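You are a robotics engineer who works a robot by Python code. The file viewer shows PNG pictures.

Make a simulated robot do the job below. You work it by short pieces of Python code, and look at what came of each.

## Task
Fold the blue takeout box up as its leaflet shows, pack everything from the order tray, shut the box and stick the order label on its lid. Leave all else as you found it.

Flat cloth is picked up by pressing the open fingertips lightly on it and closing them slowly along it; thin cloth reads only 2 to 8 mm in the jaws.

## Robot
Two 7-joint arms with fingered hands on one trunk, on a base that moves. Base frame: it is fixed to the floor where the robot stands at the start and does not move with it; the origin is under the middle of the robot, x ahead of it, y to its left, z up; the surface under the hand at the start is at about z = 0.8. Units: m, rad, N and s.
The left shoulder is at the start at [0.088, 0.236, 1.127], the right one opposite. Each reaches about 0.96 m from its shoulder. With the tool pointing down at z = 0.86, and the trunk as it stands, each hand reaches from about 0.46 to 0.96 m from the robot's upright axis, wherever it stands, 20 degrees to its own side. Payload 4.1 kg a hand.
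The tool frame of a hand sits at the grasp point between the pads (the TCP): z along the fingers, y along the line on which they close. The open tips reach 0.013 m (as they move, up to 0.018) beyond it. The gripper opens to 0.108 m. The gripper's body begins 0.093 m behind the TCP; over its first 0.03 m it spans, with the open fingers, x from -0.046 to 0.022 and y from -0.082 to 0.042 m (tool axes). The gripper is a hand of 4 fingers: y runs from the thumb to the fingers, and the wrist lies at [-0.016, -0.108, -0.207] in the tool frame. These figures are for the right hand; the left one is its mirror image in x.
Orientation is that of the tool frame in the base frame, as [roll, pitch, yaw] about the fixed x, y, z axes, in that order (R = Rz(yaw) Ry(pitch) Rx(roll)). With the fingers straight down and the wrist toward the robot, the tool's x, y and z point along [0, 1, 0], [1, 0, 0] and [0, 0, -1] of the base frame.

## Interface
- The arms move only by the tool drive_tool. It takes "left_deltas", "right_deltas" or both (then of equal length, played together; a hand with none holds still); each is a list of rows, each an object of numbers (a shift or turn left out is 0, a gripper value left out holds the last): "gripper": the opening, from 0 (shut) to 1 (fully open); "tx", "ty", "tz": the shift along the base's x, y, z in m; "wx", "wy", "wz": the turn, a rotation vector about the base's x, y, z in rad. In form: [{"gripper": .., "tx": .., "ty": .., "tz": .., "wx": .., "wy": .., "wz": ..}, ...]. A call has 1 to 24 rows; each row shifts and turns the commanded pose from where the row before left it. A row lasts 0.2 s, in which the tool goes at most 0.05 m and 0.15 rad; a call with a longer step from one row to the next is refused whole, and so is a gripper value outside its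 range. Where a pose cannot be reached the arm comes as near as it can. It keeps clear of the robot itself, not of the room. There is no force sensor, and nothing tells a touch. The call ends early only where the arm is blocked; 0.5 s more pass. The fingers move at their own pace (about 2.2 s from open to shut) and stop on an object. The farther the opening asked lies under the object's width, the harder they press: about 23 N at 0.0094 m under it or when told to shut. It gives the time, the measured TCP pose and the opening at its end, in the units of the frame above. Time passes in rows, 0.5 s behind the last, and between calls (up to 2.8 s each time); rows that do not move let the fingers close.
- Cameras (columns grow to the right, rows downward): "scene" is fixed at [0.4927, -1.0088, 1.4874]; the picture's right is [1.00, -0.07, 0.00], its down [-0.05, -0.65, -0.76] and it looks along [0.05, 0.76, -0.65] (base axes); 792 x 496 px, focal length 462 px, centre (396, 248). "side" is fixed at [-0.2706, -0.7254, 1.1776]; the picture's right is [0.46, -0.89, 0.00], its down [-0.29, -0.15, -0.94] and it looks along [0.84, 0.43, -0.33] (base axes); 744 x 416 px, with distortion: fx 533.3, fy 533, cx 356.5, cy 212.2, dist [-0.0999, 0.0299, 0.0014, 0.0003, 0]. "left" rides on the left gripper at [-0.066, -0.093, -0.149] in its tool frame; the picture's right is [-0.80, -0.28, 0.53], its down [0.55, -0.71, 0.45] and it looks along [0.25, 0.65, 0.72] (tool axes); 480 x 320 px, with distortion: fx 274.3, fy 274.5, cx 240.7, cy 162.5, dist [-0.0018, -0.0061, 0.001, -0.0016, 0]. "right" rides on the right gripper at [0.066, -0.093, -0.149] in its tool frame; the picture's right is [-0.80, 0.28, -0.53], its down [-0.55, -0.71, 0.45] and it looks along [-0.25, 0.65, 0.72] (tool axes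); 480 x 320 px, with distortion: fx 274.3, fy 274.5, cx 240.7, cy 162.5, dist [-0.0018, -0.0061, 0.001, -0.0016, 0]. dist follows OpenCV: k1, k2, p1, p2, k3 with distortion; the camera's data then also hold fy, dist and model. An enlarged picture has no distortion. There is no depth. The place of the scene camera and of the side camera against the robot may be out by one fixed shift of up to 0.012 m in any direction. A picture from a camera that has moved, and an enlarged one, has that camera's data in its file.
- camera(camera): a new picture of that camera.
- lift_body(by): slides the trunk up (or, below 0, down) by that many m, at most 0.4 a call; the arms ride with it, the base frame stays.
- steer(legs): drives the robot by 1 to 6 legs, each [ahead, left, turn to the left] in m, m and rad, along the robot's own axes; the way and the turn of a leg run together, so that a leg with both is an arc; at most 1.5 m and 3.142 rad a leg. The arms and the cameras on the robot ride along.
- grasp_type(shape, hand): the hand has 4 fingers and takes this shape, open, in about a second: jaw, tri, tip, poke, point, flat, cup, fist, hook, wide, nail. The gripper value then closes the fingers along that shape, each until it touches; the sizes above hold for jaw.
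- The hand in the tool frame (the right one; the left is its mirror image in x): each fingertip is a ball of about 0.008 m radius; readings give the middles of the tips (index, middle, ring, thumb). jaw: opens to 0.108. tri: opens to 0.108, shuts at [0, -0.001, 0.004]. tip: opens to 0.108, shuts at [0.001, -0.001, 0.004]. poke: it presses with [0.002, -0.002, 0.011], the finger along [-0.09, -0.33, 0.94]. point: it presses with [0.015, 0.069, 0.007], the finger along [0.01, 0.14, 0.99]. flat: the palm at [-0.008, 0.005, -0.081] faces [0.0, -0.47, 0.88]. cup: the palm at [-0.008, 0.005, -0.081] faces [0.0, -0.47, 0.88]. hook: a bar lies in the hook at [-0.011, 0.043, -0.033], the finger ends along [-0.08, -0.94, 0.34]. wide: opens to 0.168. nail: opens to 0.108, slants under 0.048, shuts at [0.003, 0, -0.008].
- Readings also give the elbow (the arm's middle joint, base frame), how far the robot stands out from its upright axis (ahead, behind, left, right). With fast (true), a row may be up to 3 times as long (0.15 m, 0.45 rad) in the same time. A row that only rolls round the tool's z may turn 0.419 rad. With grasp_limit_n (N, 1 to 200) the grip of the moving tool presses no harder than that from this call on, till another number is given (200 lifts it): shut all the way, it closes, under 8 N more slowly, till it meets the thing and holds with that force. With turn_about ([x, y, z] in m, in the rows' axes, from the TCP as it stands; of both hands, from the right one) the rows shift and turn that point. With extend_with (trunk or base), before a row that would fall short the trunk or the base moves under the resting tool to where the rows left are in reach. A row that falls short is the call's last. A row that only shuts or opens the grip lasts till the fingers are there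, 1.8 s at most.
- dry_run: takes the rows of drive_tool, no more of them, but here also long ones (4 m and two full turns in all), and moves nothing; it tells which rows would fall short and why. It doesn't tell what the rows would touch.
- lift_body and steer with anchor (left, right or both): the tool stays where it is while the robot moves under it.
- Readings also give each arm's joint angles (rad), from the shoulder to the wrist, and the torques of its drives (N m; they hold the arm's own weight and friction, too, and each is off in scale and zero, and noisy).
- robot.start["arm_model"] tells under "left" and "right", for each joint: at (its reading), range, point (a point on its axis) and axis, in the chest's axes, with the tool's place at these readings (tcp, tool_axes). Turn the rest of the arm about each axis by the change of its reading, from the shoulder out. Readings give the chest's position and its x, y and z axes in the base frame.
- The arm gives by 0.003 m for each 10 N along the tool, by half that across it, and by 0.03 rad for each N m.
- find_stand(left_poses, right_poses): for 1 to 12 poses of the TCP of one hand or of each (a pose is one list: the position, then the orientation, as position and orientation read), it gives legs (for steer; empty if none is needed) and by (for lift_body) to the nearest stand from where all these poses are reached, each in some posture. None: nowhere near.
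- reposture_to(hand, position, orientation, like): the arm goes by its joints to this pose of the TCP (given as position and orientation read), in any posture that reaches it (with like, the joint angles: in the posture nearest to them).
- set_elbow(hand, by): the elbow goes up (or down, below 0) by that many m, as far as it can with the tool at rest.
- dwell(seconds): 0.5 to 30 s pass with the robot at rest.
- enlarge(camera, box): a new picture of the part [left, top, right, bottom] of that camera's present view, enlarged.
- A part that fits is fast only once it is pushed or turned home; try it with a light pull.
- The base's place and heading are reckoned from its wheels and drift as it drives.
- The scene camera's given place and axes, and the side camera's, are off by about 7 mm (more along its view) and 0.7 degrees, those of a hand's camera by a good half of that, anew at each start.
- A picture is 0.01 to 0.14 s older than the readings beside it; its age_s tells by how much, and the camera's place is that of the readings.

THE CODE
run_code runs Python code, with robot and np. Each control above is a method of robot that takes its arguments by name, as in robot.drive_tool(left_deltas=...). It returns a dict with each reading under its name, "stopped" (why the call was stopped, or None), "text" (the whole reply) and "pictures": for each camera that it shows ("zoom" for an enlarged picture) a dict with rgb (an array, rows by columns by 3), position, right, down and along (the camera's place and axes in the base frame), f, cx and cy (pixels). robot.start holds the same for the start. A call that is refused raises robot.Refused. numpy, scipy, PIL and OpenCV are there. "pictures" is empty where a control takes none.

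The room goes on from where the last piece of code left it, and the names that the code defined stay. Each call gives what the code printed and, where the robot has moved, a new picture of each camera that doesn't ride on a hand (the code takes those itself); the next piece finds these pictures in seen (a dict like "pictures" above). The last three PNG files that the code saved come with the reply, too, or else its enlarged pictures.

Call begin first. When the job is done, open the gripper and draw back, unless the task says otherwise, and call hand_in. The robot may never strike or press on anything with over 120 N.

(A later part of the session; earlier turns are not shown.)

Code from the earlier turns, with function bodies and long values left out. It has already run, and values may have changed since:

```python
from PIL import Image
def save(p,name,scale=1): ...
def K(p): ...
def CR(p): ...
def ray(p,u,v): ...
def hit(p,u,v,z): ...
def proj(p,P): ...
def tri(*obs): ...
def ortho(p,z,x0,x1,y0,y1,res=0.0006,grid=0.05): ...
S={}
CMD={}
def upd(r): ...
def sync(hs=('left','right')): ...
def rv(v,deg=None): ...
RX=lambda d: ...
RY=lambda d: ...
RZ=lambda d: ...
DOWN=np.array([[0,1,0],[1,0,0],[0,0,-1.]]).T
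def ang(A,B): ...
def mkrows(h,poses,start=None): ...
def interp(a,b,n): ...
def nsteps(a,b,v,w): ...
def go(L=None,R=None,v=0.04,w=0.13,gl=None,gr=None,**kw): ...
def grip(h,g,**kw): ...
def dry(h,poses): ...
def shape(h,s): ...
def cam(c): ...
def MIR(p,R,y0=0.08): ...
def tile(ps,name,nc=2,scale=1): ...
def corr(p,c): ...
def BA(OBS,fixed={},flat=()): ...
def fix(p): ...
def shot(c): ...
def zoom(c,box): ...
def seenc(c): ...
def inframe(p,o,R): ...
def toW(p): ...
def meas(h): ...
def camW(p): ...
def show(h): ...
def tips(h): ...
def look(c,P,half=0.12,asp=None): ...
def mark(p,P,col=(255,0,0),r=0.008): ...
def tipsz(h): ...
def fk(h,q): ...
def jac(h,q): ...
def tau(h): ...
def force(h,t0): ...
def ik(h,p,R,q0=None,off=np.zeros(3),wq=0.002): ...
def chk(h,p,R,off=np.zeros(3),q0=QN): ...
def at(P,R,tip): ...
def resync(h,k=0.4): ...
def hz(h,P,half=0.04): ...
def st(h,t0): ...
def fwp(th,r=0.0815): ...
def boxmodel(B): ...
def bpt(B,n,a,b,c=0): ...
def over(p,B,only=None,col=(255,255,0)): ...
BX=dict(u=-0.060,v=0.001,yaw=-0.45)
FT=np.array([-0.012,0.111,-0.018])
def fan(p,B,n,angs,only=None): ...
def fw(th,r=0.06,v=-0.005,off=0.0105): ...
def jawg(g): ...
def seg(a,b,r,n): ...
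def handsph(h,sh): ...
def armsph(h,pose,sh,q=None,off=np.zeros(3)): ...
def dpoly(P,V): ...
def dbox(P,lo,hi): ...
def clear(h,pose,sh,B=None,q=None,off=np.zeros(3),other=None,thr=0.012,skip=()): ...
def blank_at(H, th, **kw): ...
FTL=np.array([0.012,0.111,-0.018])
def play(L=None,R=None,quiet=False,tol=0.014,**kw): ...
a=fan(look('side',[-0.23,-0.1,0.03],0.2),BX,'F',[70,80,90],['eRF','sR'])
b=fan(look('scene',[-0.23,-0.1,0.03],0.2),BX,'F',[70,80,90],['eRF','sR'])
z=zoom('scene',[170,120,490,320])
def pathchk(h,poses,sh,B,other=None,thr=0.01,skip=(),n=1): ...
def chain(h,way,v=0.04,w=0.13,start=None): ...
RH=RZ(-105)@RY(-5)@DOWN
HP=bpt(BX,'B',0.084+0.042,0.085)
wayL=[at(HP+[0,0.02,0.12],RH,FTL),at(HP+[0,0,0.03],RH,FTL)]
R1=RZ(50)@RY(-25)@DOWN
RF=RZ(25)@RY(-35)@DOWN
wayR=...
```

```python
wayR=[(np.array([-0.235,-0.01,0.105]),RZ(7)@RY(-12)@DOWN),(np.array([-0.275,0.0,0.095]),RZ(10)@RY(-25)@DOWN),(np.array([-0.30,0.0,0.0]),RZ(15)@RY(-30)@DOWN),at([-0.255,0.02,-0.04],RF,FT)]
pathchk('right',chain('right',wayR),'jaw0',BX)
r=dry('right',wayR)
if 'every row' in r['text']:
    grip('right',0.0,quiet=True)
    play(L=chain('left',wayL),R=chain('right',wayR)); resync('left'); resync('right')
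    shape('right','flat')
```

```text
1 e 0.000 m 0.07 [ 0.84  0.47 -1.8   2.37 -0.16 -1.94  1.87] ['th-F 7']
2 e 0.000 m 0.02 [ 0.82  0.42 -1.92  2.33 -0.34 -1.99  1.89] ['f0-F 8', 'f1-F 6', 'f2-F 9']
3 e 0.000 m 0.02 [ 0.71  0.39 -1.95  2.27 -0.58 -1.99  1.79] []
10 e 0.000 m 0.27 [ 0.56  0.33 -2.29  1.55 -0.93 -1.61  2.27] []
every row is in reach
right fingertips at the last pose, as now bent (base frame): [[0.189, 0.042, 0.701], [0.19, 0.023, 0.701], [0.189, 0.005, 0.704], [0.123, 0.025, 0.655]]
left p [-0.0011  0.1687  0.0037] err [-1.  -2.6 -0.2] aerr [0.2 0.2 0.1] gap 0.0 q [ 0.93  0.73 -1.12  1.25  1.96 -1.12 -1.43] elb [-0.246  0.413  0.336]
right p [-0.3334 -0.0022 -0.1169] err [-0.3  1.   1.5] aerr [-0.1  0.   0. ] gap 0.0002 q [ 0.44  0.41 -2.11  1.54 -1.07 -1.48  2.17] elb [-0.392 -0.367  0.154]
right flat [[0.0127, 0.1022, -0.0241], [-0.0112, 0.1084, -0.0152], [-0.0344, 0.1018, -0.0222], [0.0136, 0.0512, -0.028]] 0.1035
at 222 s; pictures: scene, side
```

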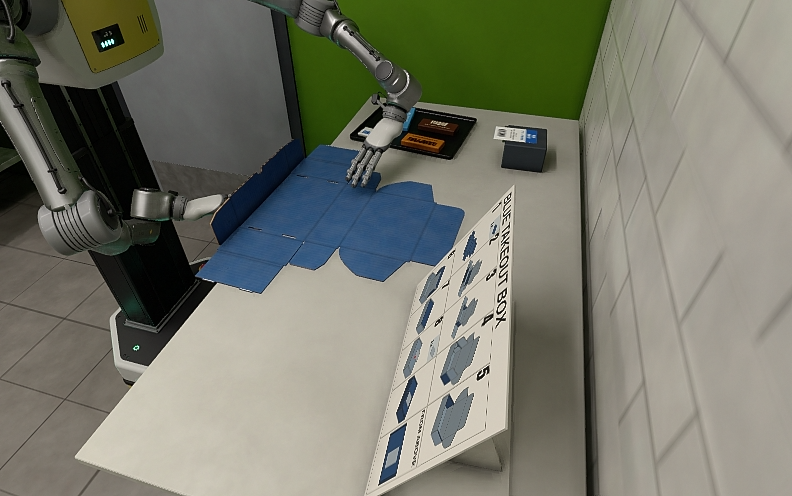

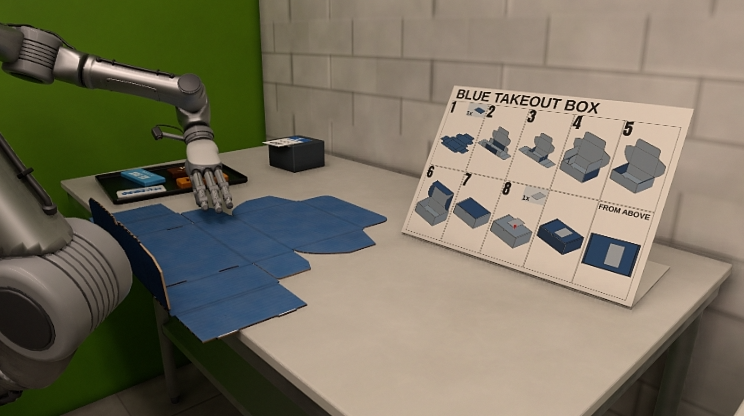

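```python
def tipped(th,B0=None,set_=None):
    B0=B0 or BX; Hc=bpt(dict(B0,pitch=0),'base',0.084,0); R=RZ(B0['yaw'])@RY(th); c=Hc-R@np.array([0.084,0,0])
    return dict(B0,u=c[0],v=c[1],z=c[2],pitch=th,B=th if set_ is None else set_)
def pb(th,r=0.144):
    pit=np.interp(th,[0,60,100],[35,30,20])
    return at(bpt(tipped(th),'base',0.084-r,0.04,-0.0105),RZ(22)@RY(-pit)@DOWN,FT)
go(L=at(HP+[0,0,0.018],RH,FTL),v=0.008,quiet=True); t0L=tau('left')
go(L=at(HP+[0,0,0.001],RH,FTL),v=0.004,quiet=True); st('left',t0L); print(tips('left'))
upd(robot.set_elbow(hand='right',by=-0.04))
go(R=at([-0.207,0.025,-0.04],RF,FT),v=0.02); t0=tau('right')
ths=list(range(0,100,5))
pathchk('right',[pb(t) for t in ths],'flat',[tipped(t) for t in ths],skip=('base',),thr=0.02)
dry('right',[pb(t) for t in ths])
```

```text
err [3.  1.6 1.1] idx [-0.0357  0.0779  0.0123] th [-0.0242  0.1273  0.0128] F [-1.3 -0.9 -4.5]
[[-0.0357  0.0779  0.0123]
 [-0.0162  0.0602  0.0084]
 [ 0.0098  0.0642  0.0126]
 [-0.0242  0.1273  0.0128]]
right p [-0.2848  0.0007 -0.1164] err [ 0.4 -1.1  2. ] aerr [-0.1 -0.1 -0. ] gap 0.1035 q [ 0.25  0.48 -1.7   1.5  -1.27 -1.12  2.06] elb [-0.455 -0.397  0.141]
0 e 0.000 m 0.84 [ 0.23  0.48 -1.67  1.6  -1.22 -1.17  1.96] ['f1-table 14', 'f2-table 15', 'f0-F -2', 'f1-F 0', 'f2-F -8']
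1 e 0.000 m 0.83 [ 0.23  0.49 -1.67  1.65 -1.19 -1.18  1.91] ['f1-table 15', 'f2-table 16', 'f0-F 0', 'f1-F 2', 'f2-F -6']
2 e 0.000 m 0.81 [ 0.23  0.51 -1.66  1.71 -1.17 -1.19  1.87] ['f1-table 19', 'f2-table 19', 'f0-F 3', 'f1-F 4', 'f2-F -4']
3 e 0.000 m 0.76 [ 0.23  0.52 -1.66  1.76 -1.14 -1.19  1.82] ['f0-F 5', 'f1-F 6', 'f2-F -2']
4 e 0.000 m 0.71 [ 0.24  0.53 -1.65  1.8  -1.11 -1.2   1.78] ['f0-F 7', 'f1-F 7', 'f2-F 0']
5 e 0.000 m 0.66 [ 0.25  0.53 -1.64  1.85 -1.08 -1.21  1.74] ['f0-F 9', 'f1-F 8', 'f2-F 2']
6 e 0.000 m 0.62 [ 0.26  0.54 -1.63  1.89 -1.05 -1.22  1.7 ] ['f0-F 11', 'f1-F 10', 'f2-F 3']
7 e 0.000 m 0.58 [ 0.27  0.55 -1.62  1.93 -1.02 -1.23  1.66] ['f0-F 13', 'f1-F 11', 'f2-F 4']
8 e 0.000 m 0.54 [ 0.28  0.55 -1.61  1.97 -0.98 -1.24  1.63] ['f0-F 15', 'f1-F 12', 'f2-F 6']
9 e 0.000 m 0.51 [ 0.3   0.56 -1.6   2.   -0.95 -1.25  1.6 ] ['f0-F 17', 'f1-F 13', 'f2-F 7']
10 e 0.000 m 0.48 [ 0.31  0.56 -1.59  2.03 -0.91 -1.26  1.57] ['f0-F 18', 'f1-F 14', 'f2-F 9']
11 e 0.000 m 0.46 [ 0.33  0.56 -1.58  2.06 -0.87 -1.26  1.54] ['f1-F 15', 'f2-F 10']
12 e 0.000 m 0.44 [ 0.35  0.57 -1.56  2.08 -0.83 -1.27  1.52] ['f1-F 15', 'f2-F 11']
13 e 0.000 m 0.41 [ 0.38  0.57 -1.54  2.11 -0.77 -1.28  1.49] ['f1-F 16', 'f2-F 12']
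14 e 0.000 m 0.38 [ 0.4   0.57 -1.52  2.13 -0.7  -1.29  1.46] ['f1-F 16', 'f2-F 12']
15 e 0.000 m 0.37 [ 0.43  0.58 -1.51  2.15 -0.64 -1.31  1.44] ['f1-F 16', 'f2-F 13']
16 e 0.000 m 0.35 [ 0.46  0.58 -1.49  2.16 -0.58 -1.31  1.42] ['f1-F 16', 'f2-F 14']
17 e 0.000 m 0.35 [ 0.48  0.58 -1.47  2.17 -0.51 -1.32  1.4 ] ['f1-F 16', 'f2-F 14']
18 e 0.000 m 0.34 [ 0.51  0.59 -1.45  2.17 -0.45 -1.32  1.39] ['f1-F 16', 'f2-F 14']
19 e 0.000 m 0.35 [ 0.54  0.59 -1.43  2.17 -0.39 -1.32  1.38] ['f1-F 16', 'f2-F 14']
every row is in reach
right fingertips at the last pose, as now bent (base frame): [[0.408, -0.023, 0.951], [0.422, -0.047, 0.949], [0.412, -0.071, 0.951], [0.36, -0.023, 0.935]]
at 226 s; pictures: scene, side
```

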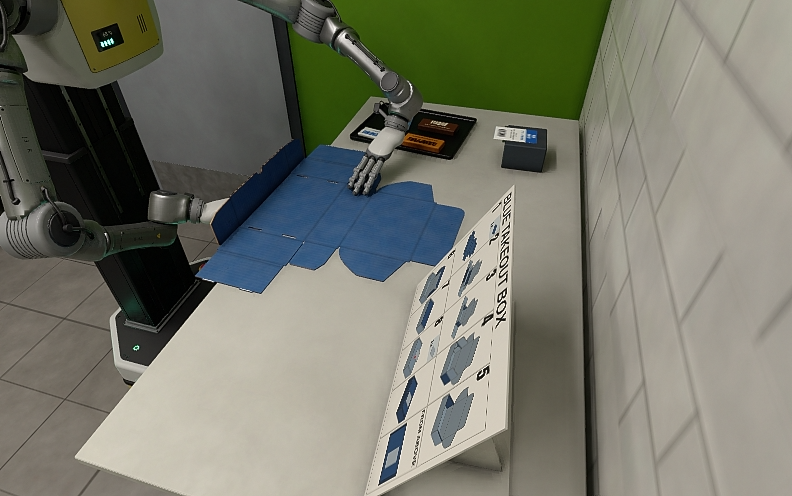

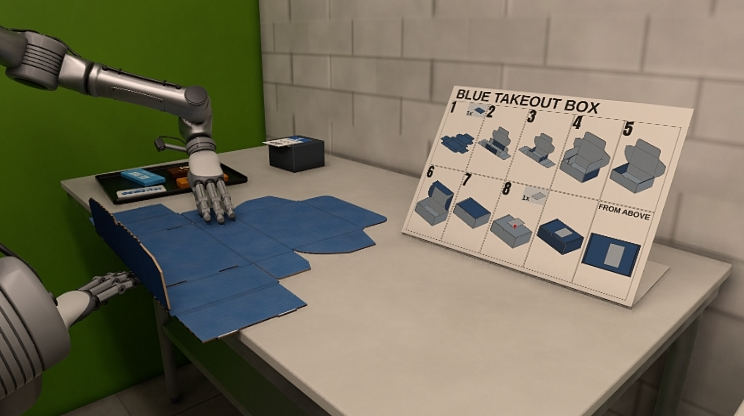

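```python
go(L=at(HP+[0,0,-0.005],RH,FTL),v=0.004,quiet=True); st('left',t0L); print(tips('left')[:,2])
ims=[]
go(R=pb(0),v=0.008,quiet=True)
for a,b in((3,30),(33,60)):
    play(R=[pb(t) for t in np.arange(a,b+1,3)],quiet=True); st('right',t0)
    ims.append(over(look('side',[-0.08,-0.05,0.06],0.3),tipped(b)))
    ims.append(over(look('scene',[-0.08,-0.05,0.06],0.3),tipped(b)))
tile(ims,'a.png')
```

```text
err [4.2 2.3 5.9] idx [-0.0345  0.079   0.0125] th [-0.0237  0.1282  0.014 ] F [ -0.2  -1.5 -12.2]
[0.0125 0.0102 0.0126 0.014 ]
err [2.8 0.  0.8] idx [-0.2074  0.0445  0.0674] th [-0.2485  0.0288  0.0436] F [1.3 2.3 4.8]
err [0.3 0.  0.2] idx [-0.1614  0.0424  0.1243] th [-0.2033  0.0263  0.1022] F [4.8 4.1 3.2]
at 234 s; pictures: scene, side, a.png
```

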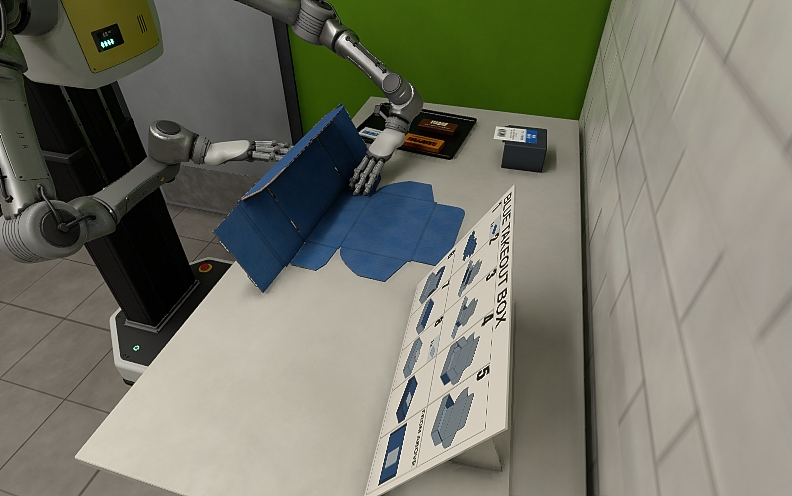

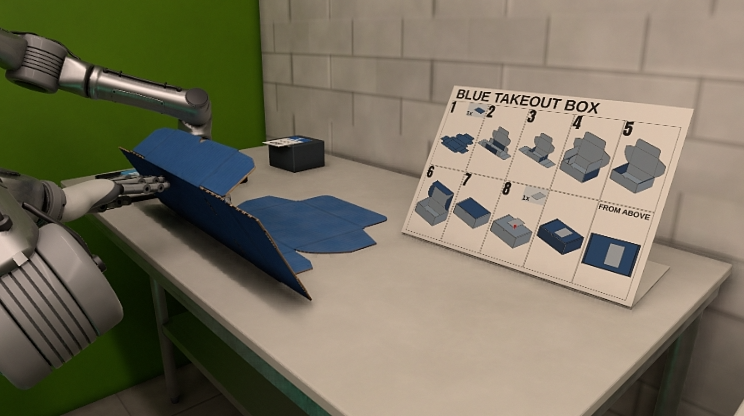

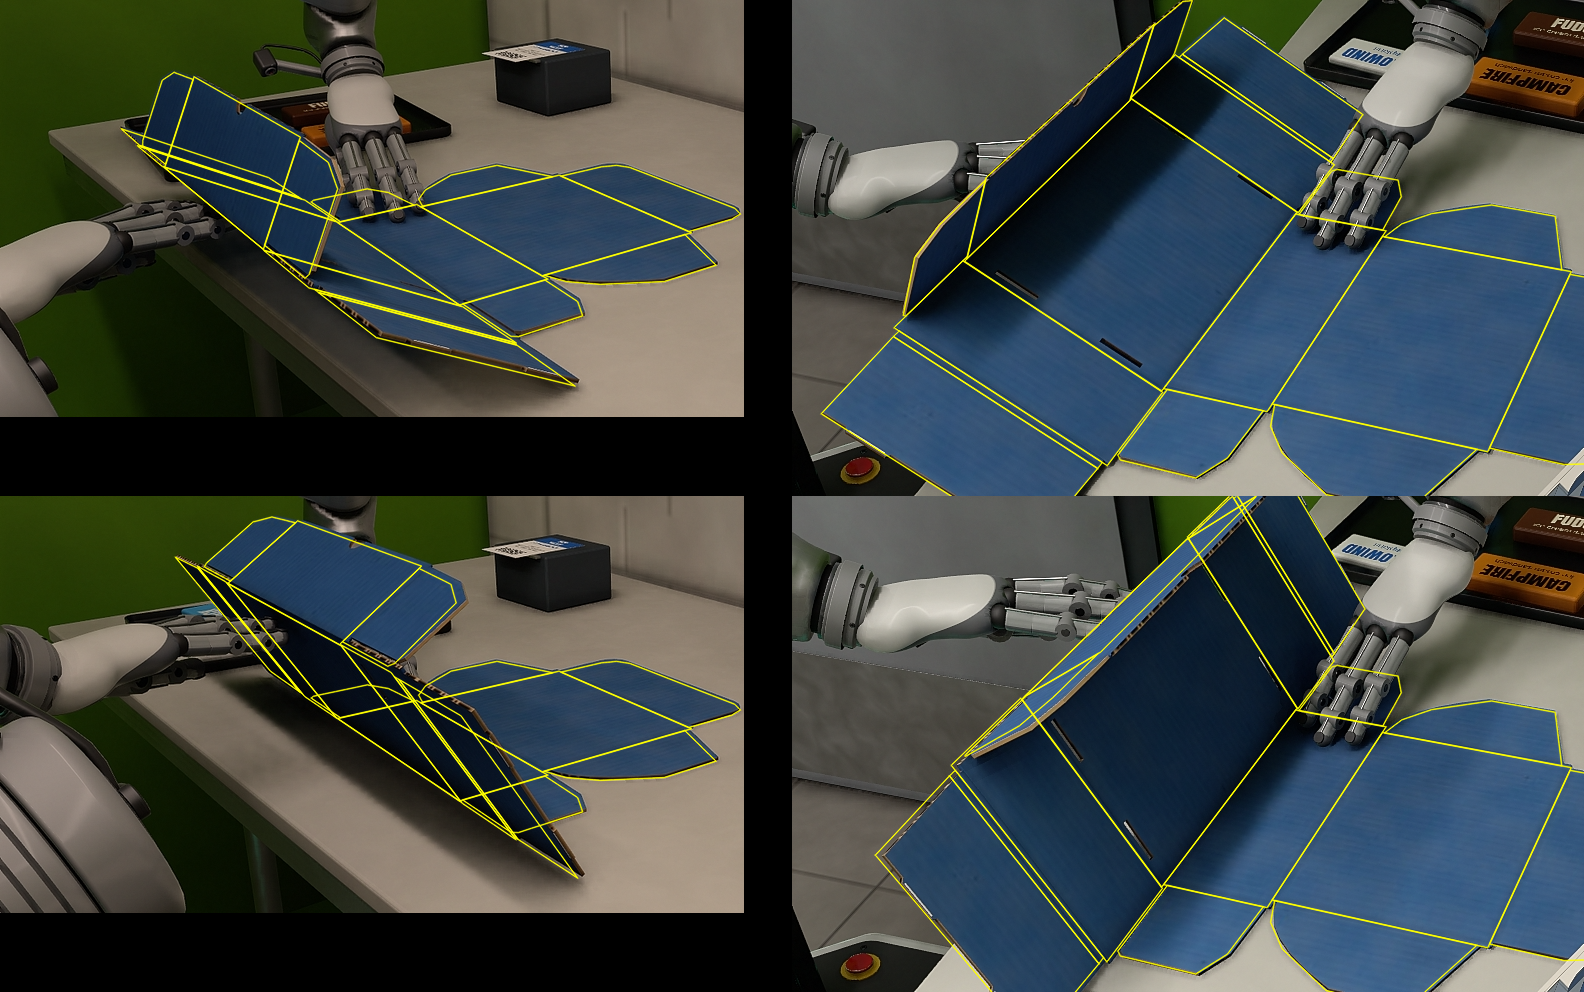

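```python
play(R=[pb(t) for t in np.arange(63,94,3)],quiet=True); st('right',t0)
ims=[over(look('scene',[-0.05,0.05,0.08],0.3),tipped(93))]
play(R=[pb(t) for t in np.arange(89,44,-4)],quiet=True)
p=look('scene',[-0.08,-0.1,0.08],0.25); p2=look('side',[-0.08,-0.1,0.08],0.25)
for t,c in((55,(255,255,0)),(65,(255,0,0))): p=over(p,tipped(t),['iR','eRF'],c); p2=over(p2,tipped(t),['iR','eRF'],c)
tile(ims+[p,p2],'a.png')
```

```text
err [ 0.6 -0.9  1. ] idx [-0.0832  0.0385  0.1524] th [-0.1274  0.0214  0.1365] F [10.8  7.  -0.2]
at 240 s; pictures: scene, side, a.png
```

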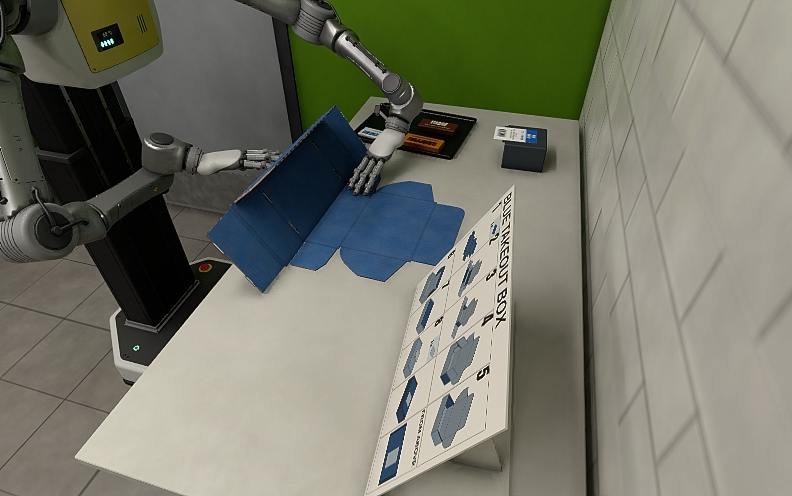

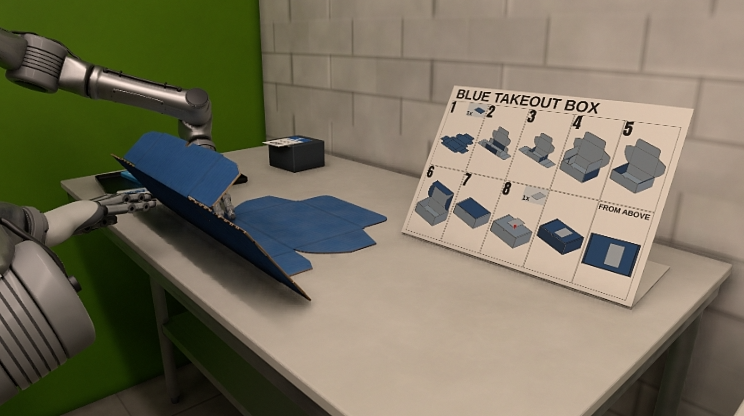

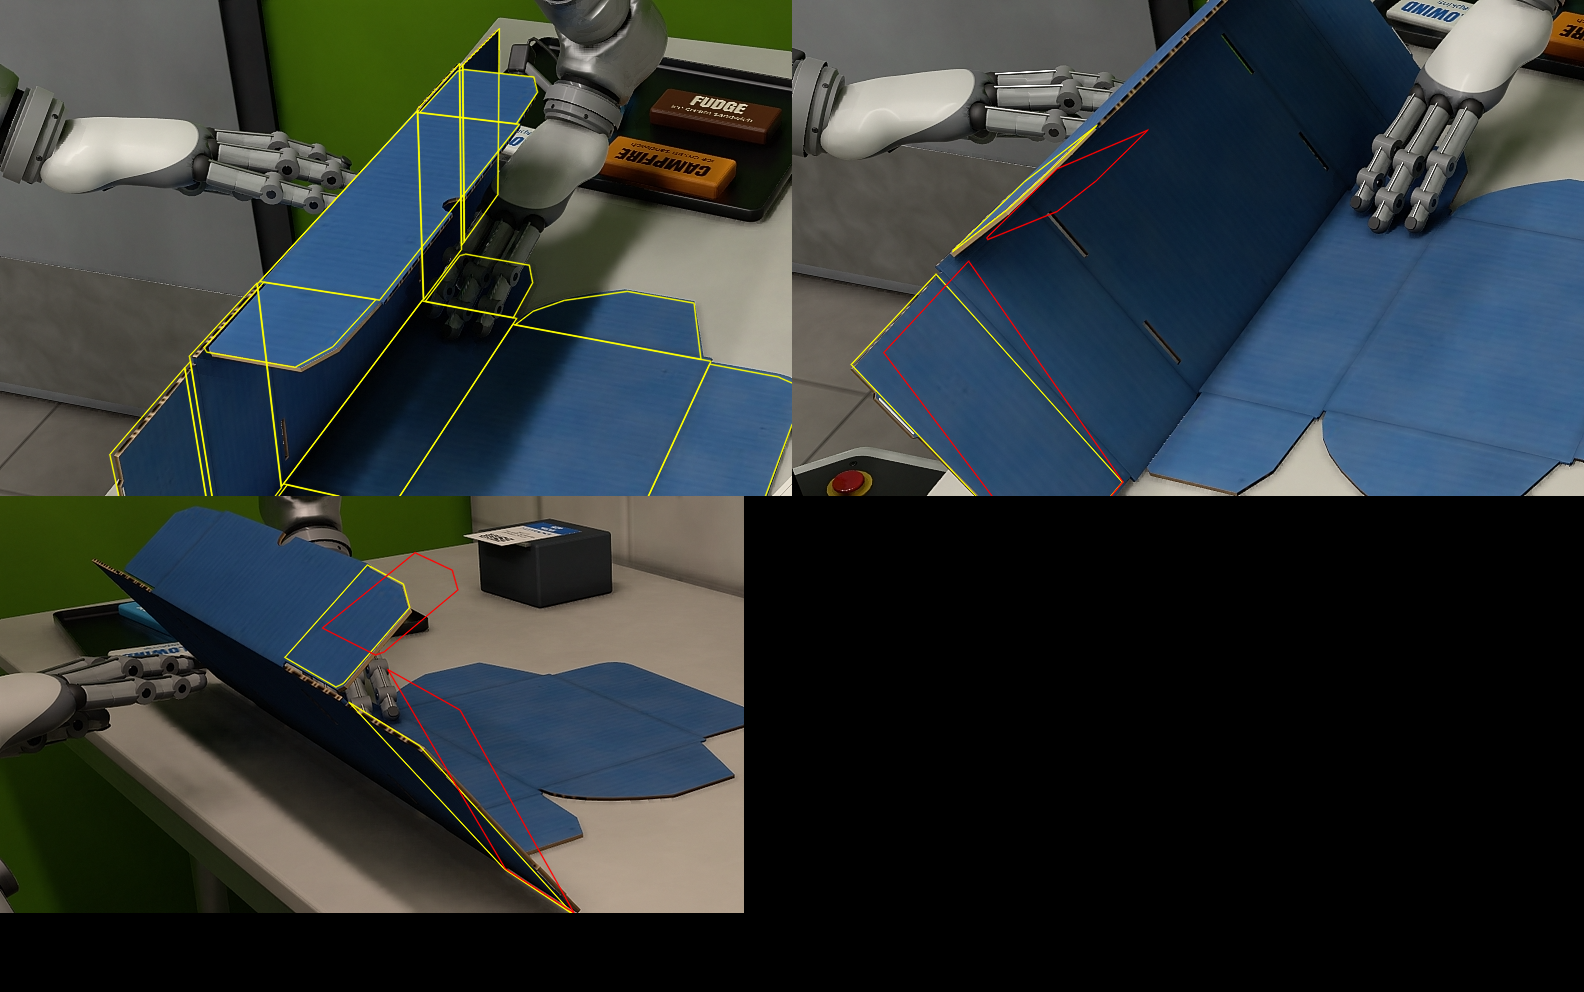

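```python
GV=0.33; TV=jawg(GV)
def vb(th,press=0.0,back=0.0,pit=None):
    B=tipped(th); Rb,tb=boxmodel(B)[1]['base']
    pit=np.interp(th,[30,55,90,135],[58,55,42,5]) if pit is None else pit
    R=RZ(B['yaw']+4)@RY(-pit)@DOWN
    f=Rb.T@R@TV[1]; t=Rb.T@R@TV[3]
    p=np.array([-0.094+press-f[0],0.008,-0.010-t[2]])
    return (Rb@p+tb-R[:,2]*back,R)
way=[(CMD['right'][0]+[-0.035,0,0.0],CMD['right'][1])]
play(R=chain('right',way),quiet=True)
shape('right','jaw'); grip('right',GV,quiet=True)
way=[vb(55,back=0.05),vb(55)]
pathchk('right',chain('right',way),TV,tipped(55),thr=0.004)
ths=list(range(55,136,5))
pathchk('right',[vb(t,0.005) for t in ths],TV,[tipped(t) for t in ths],thr=0.01,skip=('F','base'))
dry('right',way+[vb(t,0.005) for t in ths])
```

```text
right jaw [[0.0089, 0.0608, 0.0033], [-0.01, 0.064, 0.0045], [-0.0278, 0.0645, 0.0001], [-0.0074, -0.0572, 0.0031]] 0.1055
6 e 0.000 m 0.52 [ 0.35  0.4  -1.4   1.93 -1.21 -1.49  1.57] ['th-base -1', 'f0-F -3', 'f1-F -4', 'f2-F -1', 'th-F 2']
16 e 0.000 m 0.57 [ 0.74  0.32 -0.95  1.65  0.13 -1.44  1.14] []
every row is in reach
right fingertips at the last pose, as now bent (base frame): [[0.534, -0.122, 0.904], [0.528, -0.141, 0.905], [0.523, -0.157, 0.909], [0.485, -0.117, 0.901]]
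at 244 s; pictures: scene, side
```

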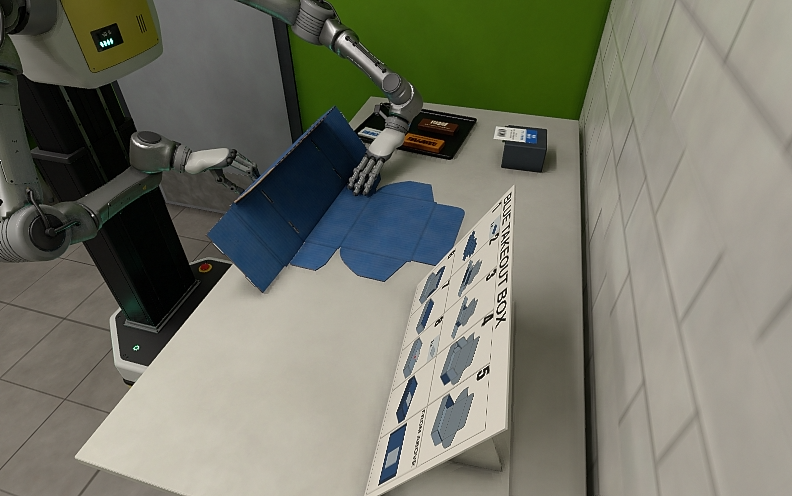

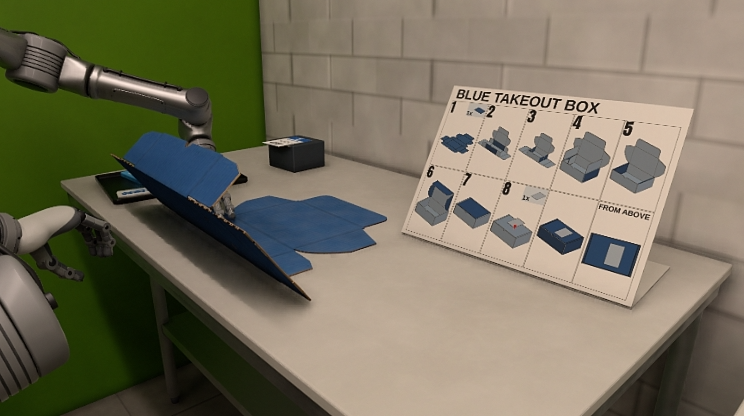

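```python
go(R=vb(55,back=0.05),quiet=True); resync('right'); go(R=vb(55,-0.002),v=0.012); t0=tau('right')
ims=[mark(look('side',[-0.15,-0.02,0.14],0.12),tips('right'))]
play(R=[vb(t,np.interp(t,[55,70,88],[-0.002,0.002,0.009])) for t in np.arange(58,89,3)]); st('right',t0)
ims+=[mark(look('side',[-0.08,-0.02,0.17],0.12),tips('right')),over(look('scene',[-0.03,-0.02,0.08],0.3),tipped(88))]
tile(ims,'a.png')
```

```text
right p [-0.1501 -0.0099  0.1538] err [ 0.4 -1.   0.8] aerr [ 0.1 -0.3 -0. ] gap 0.037 q [ 0.35  0.4  -1.41  1.94 -1.22 -1.5   1.57] elb [-0.406 -0.362  0.147]
right p [-0.0588 -0.0139  0.1591] err [-0.  -1.4  2.6] aerr [-0.   0.2  0. ] gap 0.0371 q [ 0.47  0.39 -1.23  1.94 -0.8  -1.42  1.43] elb [-0.351 -0.35   0.165]
err [-0.  -1.4  2.6] idx [-0.0375 -0.0057  0.173 ] th [-0.0751 -0.0168  0.1403] F [ 8.9  1.5 -0.7]
at 249 s; pictures: scene, side, a.png
```

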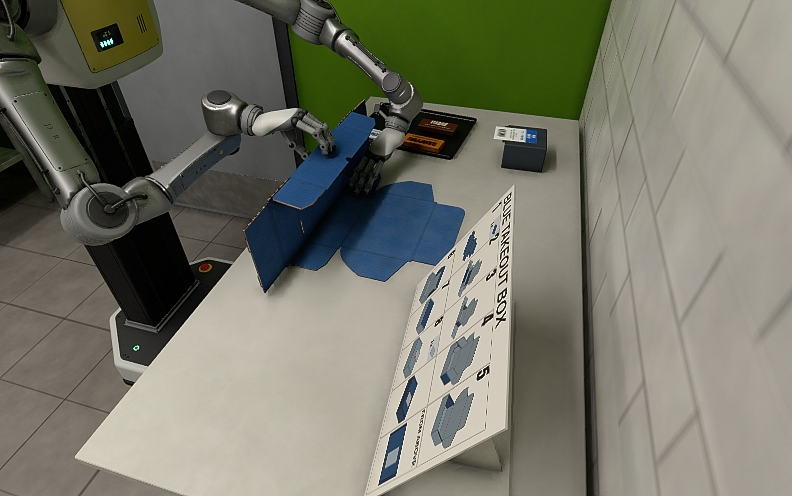

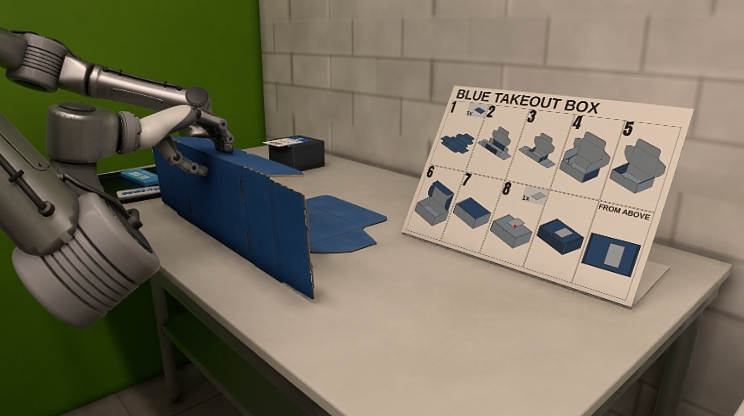

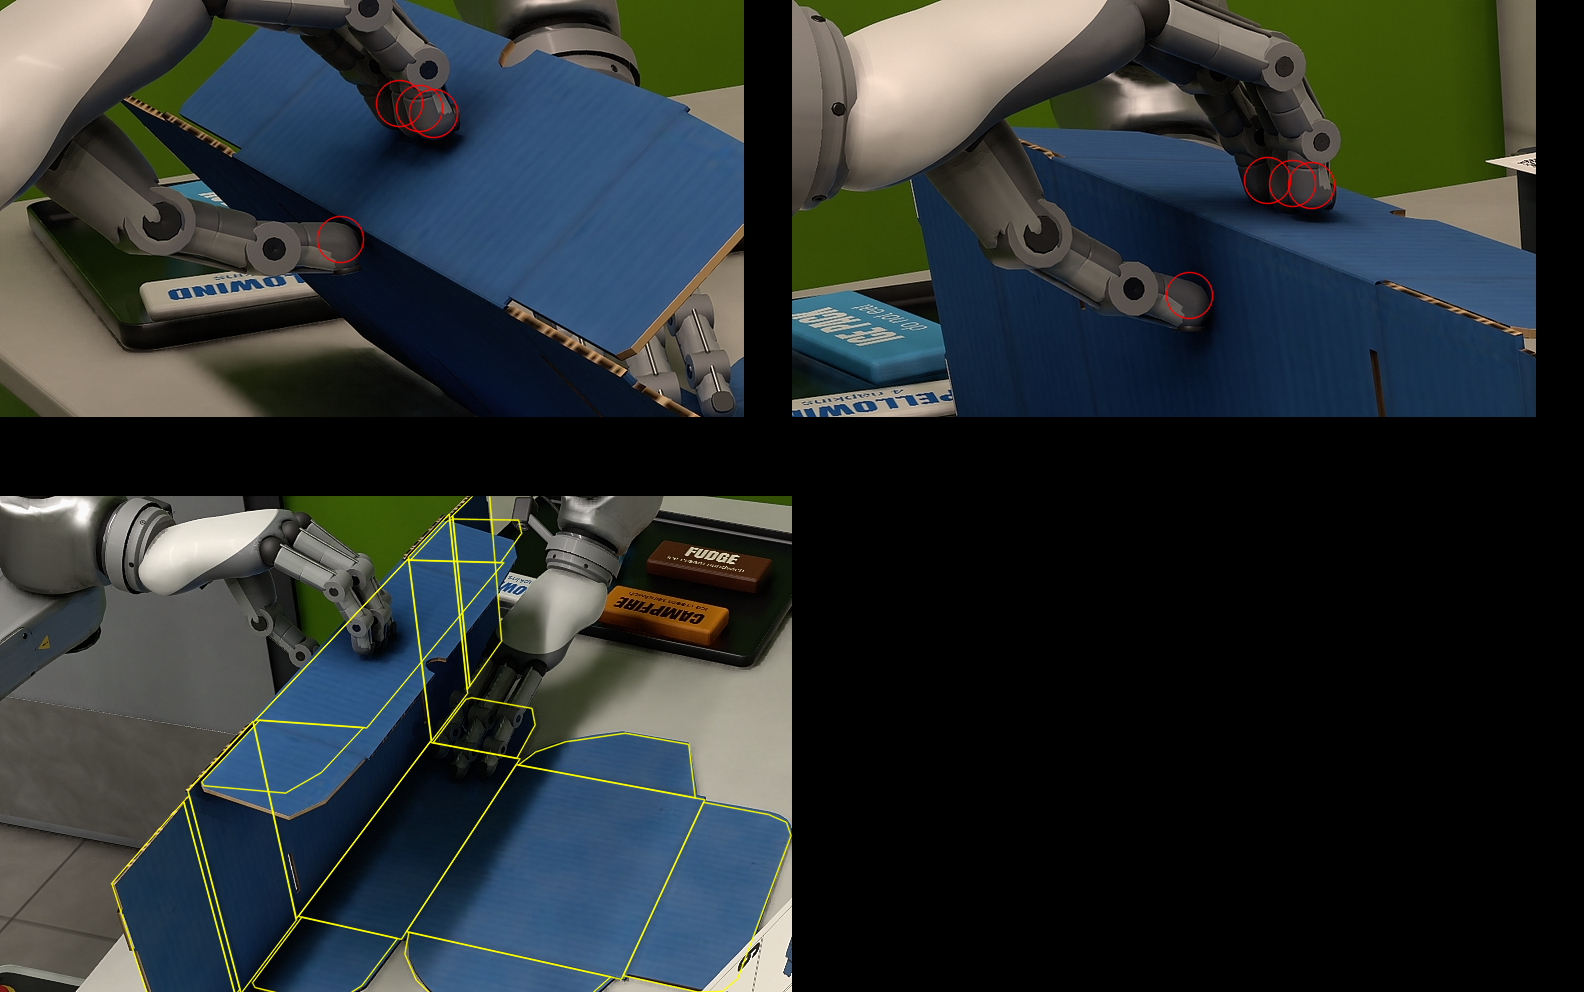

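```python
wayL=[at(HP+[0.004,0,0.022],RH,FTL),at(HP+[0.02,0.08,0.035],RH,FTL),at(HP+[0.02,0.19,0.075],RH,FTL),at(HP+[0.0,0.27,0.2],RZ(-80)@RY(-5)@DOWN,FTL)]
pathchk('left',chain('left',wayL),'flat',dict(tipped(88),F=103),skip=('table','B','lid','eLB'))
play(L=chain('left',wayL[:1],v=0.006),quiet=True)
a=over(look('scene',[-0.03,-0.02,0.08],0.3),dict(tipped(88),F=103))
tile([a],'a.png',1)
```

```text
0 e 0.000 m 0.87 [ 0.94  0.68 -1.13  1.16  1.98 -1.14 -1.49] ['cam-iL 10']
11 e 0.000 m 0.60 [ 0.84  1.37 -0.96  1.48  2.26 -1.15 -1.34] []
at 251 s; pictures: scene, side, a.png
```

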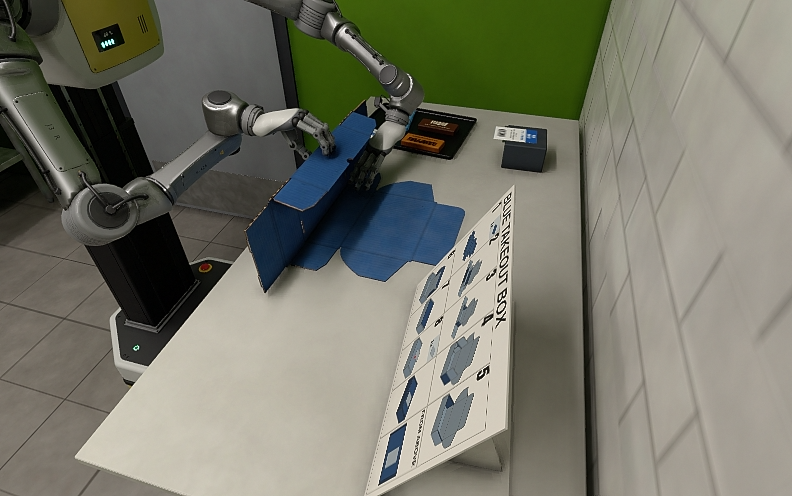

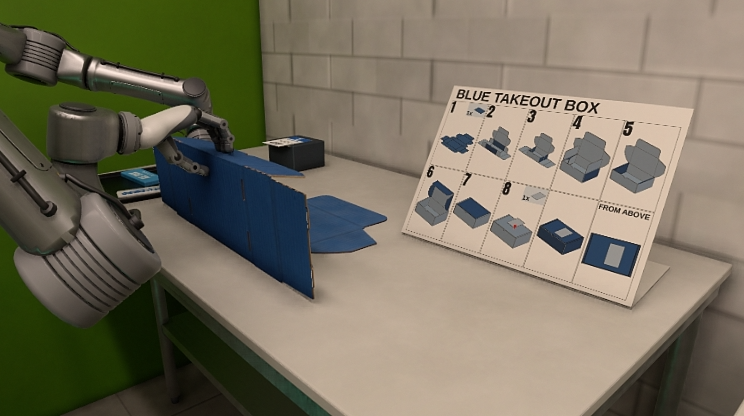

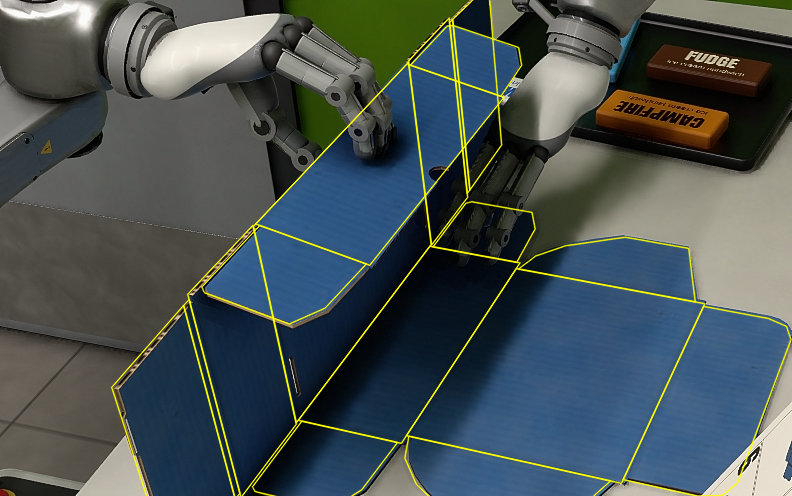

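```python
play(L=chain('left',wayL[1:],v=0.025))
ims=[]
for a,b in((91,112),(115,134)):
    play(R=[vb(t,0.009) for t in list(np.arange(a,b,3))+[b]]); st('right',t0)
    ims+=[over(look('side',[0.0,-0.15,0.08],0.25),dict(tipped(b),F=103),['iR','eRF','eRB','dR']),over(look('scene',[0.0,-0.08,0.06],0.28),dict(tipped(b),F=103),['iR','eRF','eRB','dR'])]
tile(ims,'a.png')
```

```text
left p [-0.0466  0.4379  0.1747] err [ 0.8 -0.3  0.8] aerr [ 0.3 -0.1 -0.1] gap 0.0 q [ 0.83  1.38 -0.95  1.51  2.25 -1.14 -1.33] elb [-0.384  0.572  0.476]
right p [ 0.0021 -0.0155  0.1419] err [ 0.6 -0.6  1.5] aerr [ 0.1 -0.1  0.4] gap 0.035 q [ 0.6   0.37 -1.06  1.89 -0.31 -1.44  1.26] elb [-0.31  -0.337  0.191]
err [ 0.6 -0.6  1.5] idx [ 0.0278 -0.0064  0.1474] th [-0.0206 -0.0179  0.1282] F [ 9.9  1.6 -3.3]
right p [ 0.048  -0.0181  0.1088] err [ 1.3 -1.4  2.3] aerr [-0.1  0.2 -0.1] gap 0.0364 q [ 0.72  0.32 -0.94  1.69  0.1  -1.46  1.13] elb [-0.267 -0.308  0.223]
err [ 1.3 -1.4  2.3] idx [ 0.0748 -0.0085  0.1063] th [ 0.0221 -0.0205  0.1029] F [ 5.8  0.3 -2.9]
at 259 s; pictures: scene, side, a.png
```

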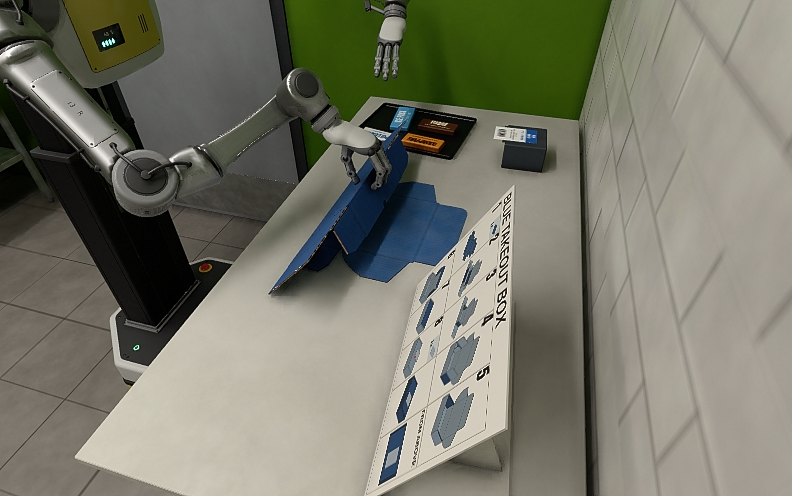

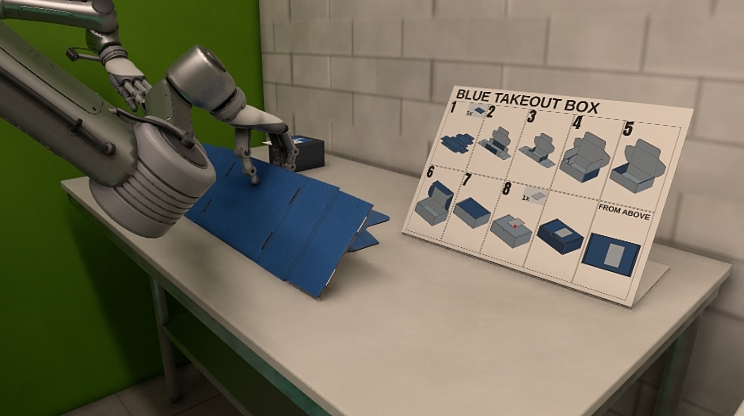

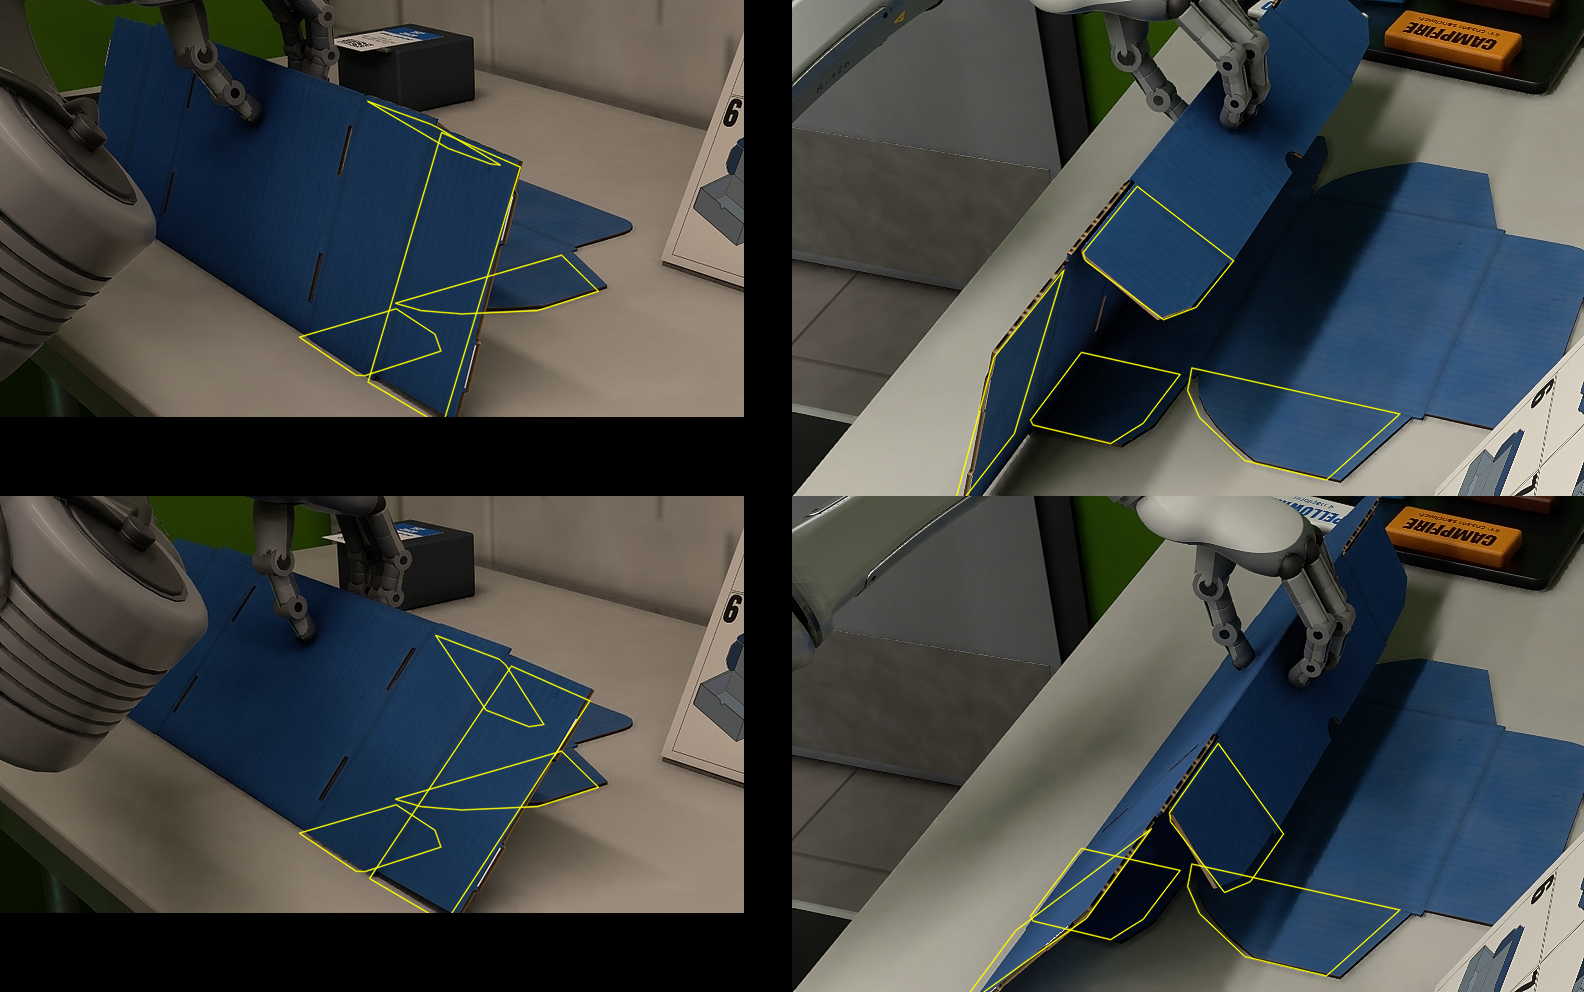

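```python
BX['u']+=0.003
play(R=[vb(t,0.009) for t in(134,136)]+[vb(136,0.009)],quiet=True)
play(R=[vb(t,np.interp(t,[90,110,136],[0.007,0.008,0.009])) for t in np.arange(132,89,-3.5)],quiet=True)
ims=[over(look('scene',[0.0,-0.08,0.08],0.3),dict(tipped(90),F=100),['iR','eRF','eRB','dR'])]
play(R=[vb(t,np.interp(t,[65,90],[0.004,0.007])) for t in np.arange(87.5,64,-2.5)]); st('right',t0)
ims+=[over(look('scene',[0.0,-0.08,0.08],0.3),dict(tipped(65,set_=90),F=95),['iR','eRF','eRB','dR','tuck'])]
tile(ims,'a.png')
```

```text
right p [-0.1163 -0.0121  0.1603] err [ 1.1 -2.1  2.9] aerr [-0.2  0.3 -0. ] gap 0.0361 q [ 0.39  0.4  -1.34  1.96 -1.08 -1.46  1.51] elb [-0.392 -0.363  0.155]
err [ 1.1 -2.1  2.9] idx [-0.098  -0.0033  0.1772] th [-0.1303 -0.0143  0.1382] F [1.7 0.5 1.2]
at 266 s; pictures: scene, side, a.png
```

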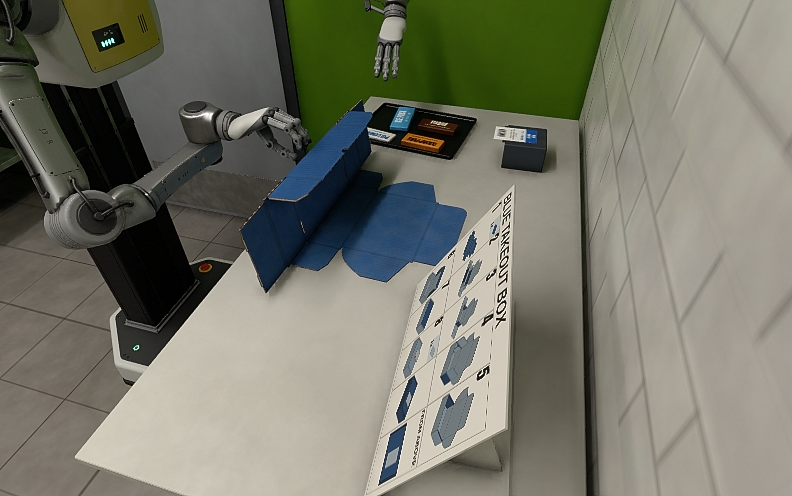

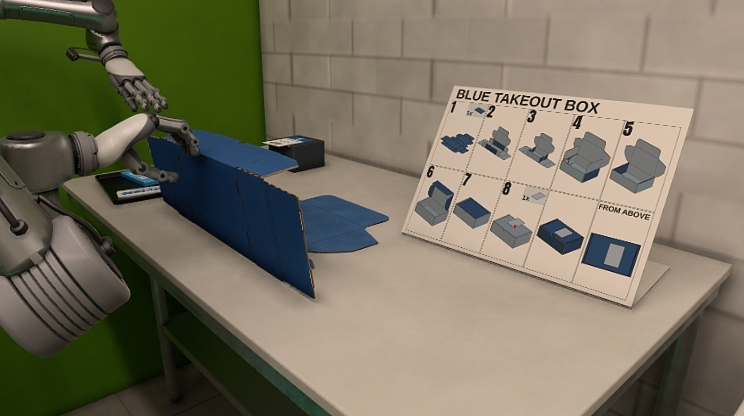

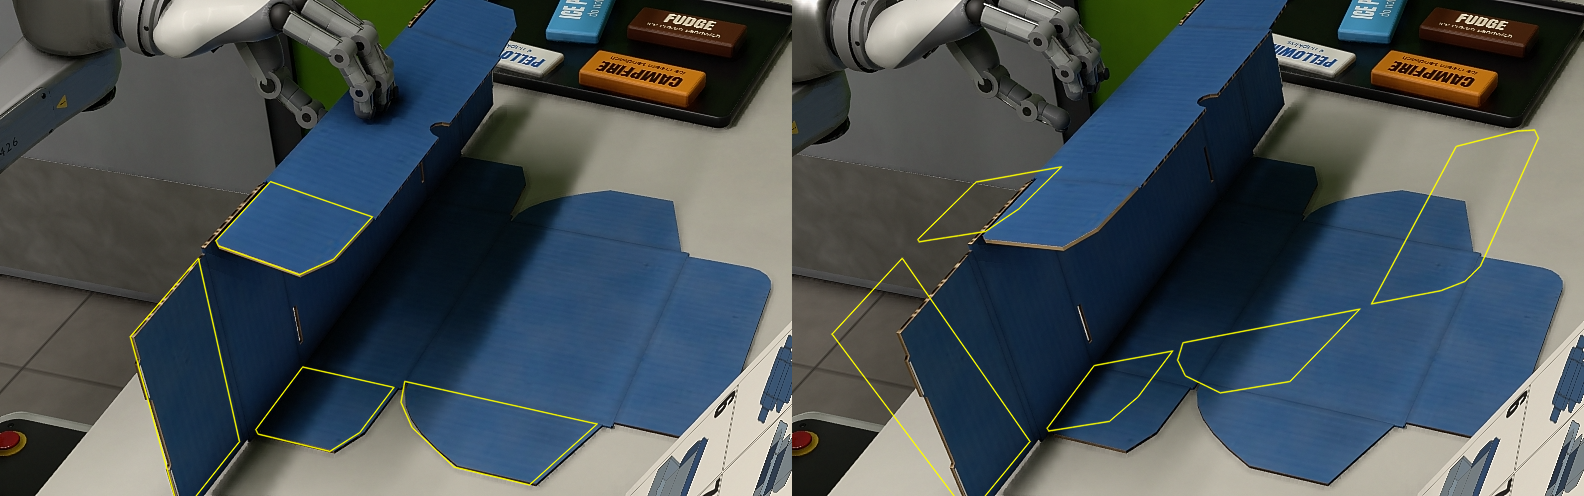

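```python
p=look('scene',[-0.08,-0.2,0.08],0.15)
for t,c in((78,(255,255,0)),(84,(255,0,0))): p=over(p,tipped(t),['iR','eRF'],c)
ims=[p]
go(R=vb(68,-0.02),v=0.01,quiet=True); go(R=vb(80,-0.012),v=0.01,quiet=True)
play(R=[vb(t,np.interp(t,[81,88],[0.0,0.009])) for t in np.arange(81,143,3)]+[vb(143,0.009)]*2); st('right',t0)
p=look('side',[0.02,-0.2,0.08],0.18)
for t,c in((135,(255,255,0)),(143,(255,0,0))): p=over(p,tipped(t),['iR'],c)
ims.append(p)
play(R=[vb(t,np.interp(t,[90,100,110,136],[0.0,0.005,0.008,0.009])) for t in np.arange(139,89,-3.5)],quiet=True)
go(R=vb(84,-0.015),v=0.005,quiet=True); go(R=vb(80,-0.015,back=0.03),v=0.02,quiet=True)
p=look('scene',[-0.08,-0.2,0.08],0.15)
for t,c in((84,(255,255,0)),(90,(255,0,0))): p=over(p,tipped(t),['iR','eRF'],c)
ims.append(p)
tile(ims,'a.png')
```

```text
right p [ 0.06   -0.0184  0.0965] err [-0.6 -1.2  7.3] aerr [-0.1  0.8 -0. ] gap 0.0383 q [ 0.74  0.31 -0.93  1.61  0.14 -1.41  1.12] elb [-0.264 -0.305  0.226]
err [-0.6 -1.2  7.3] idx [ 0.0868 -0.0083  0.0934] th [ 0.0333 -0.0212  0.0909] F [  9.    0.  -16.6]
at 280 s; pictures: scene, side, a.png
```

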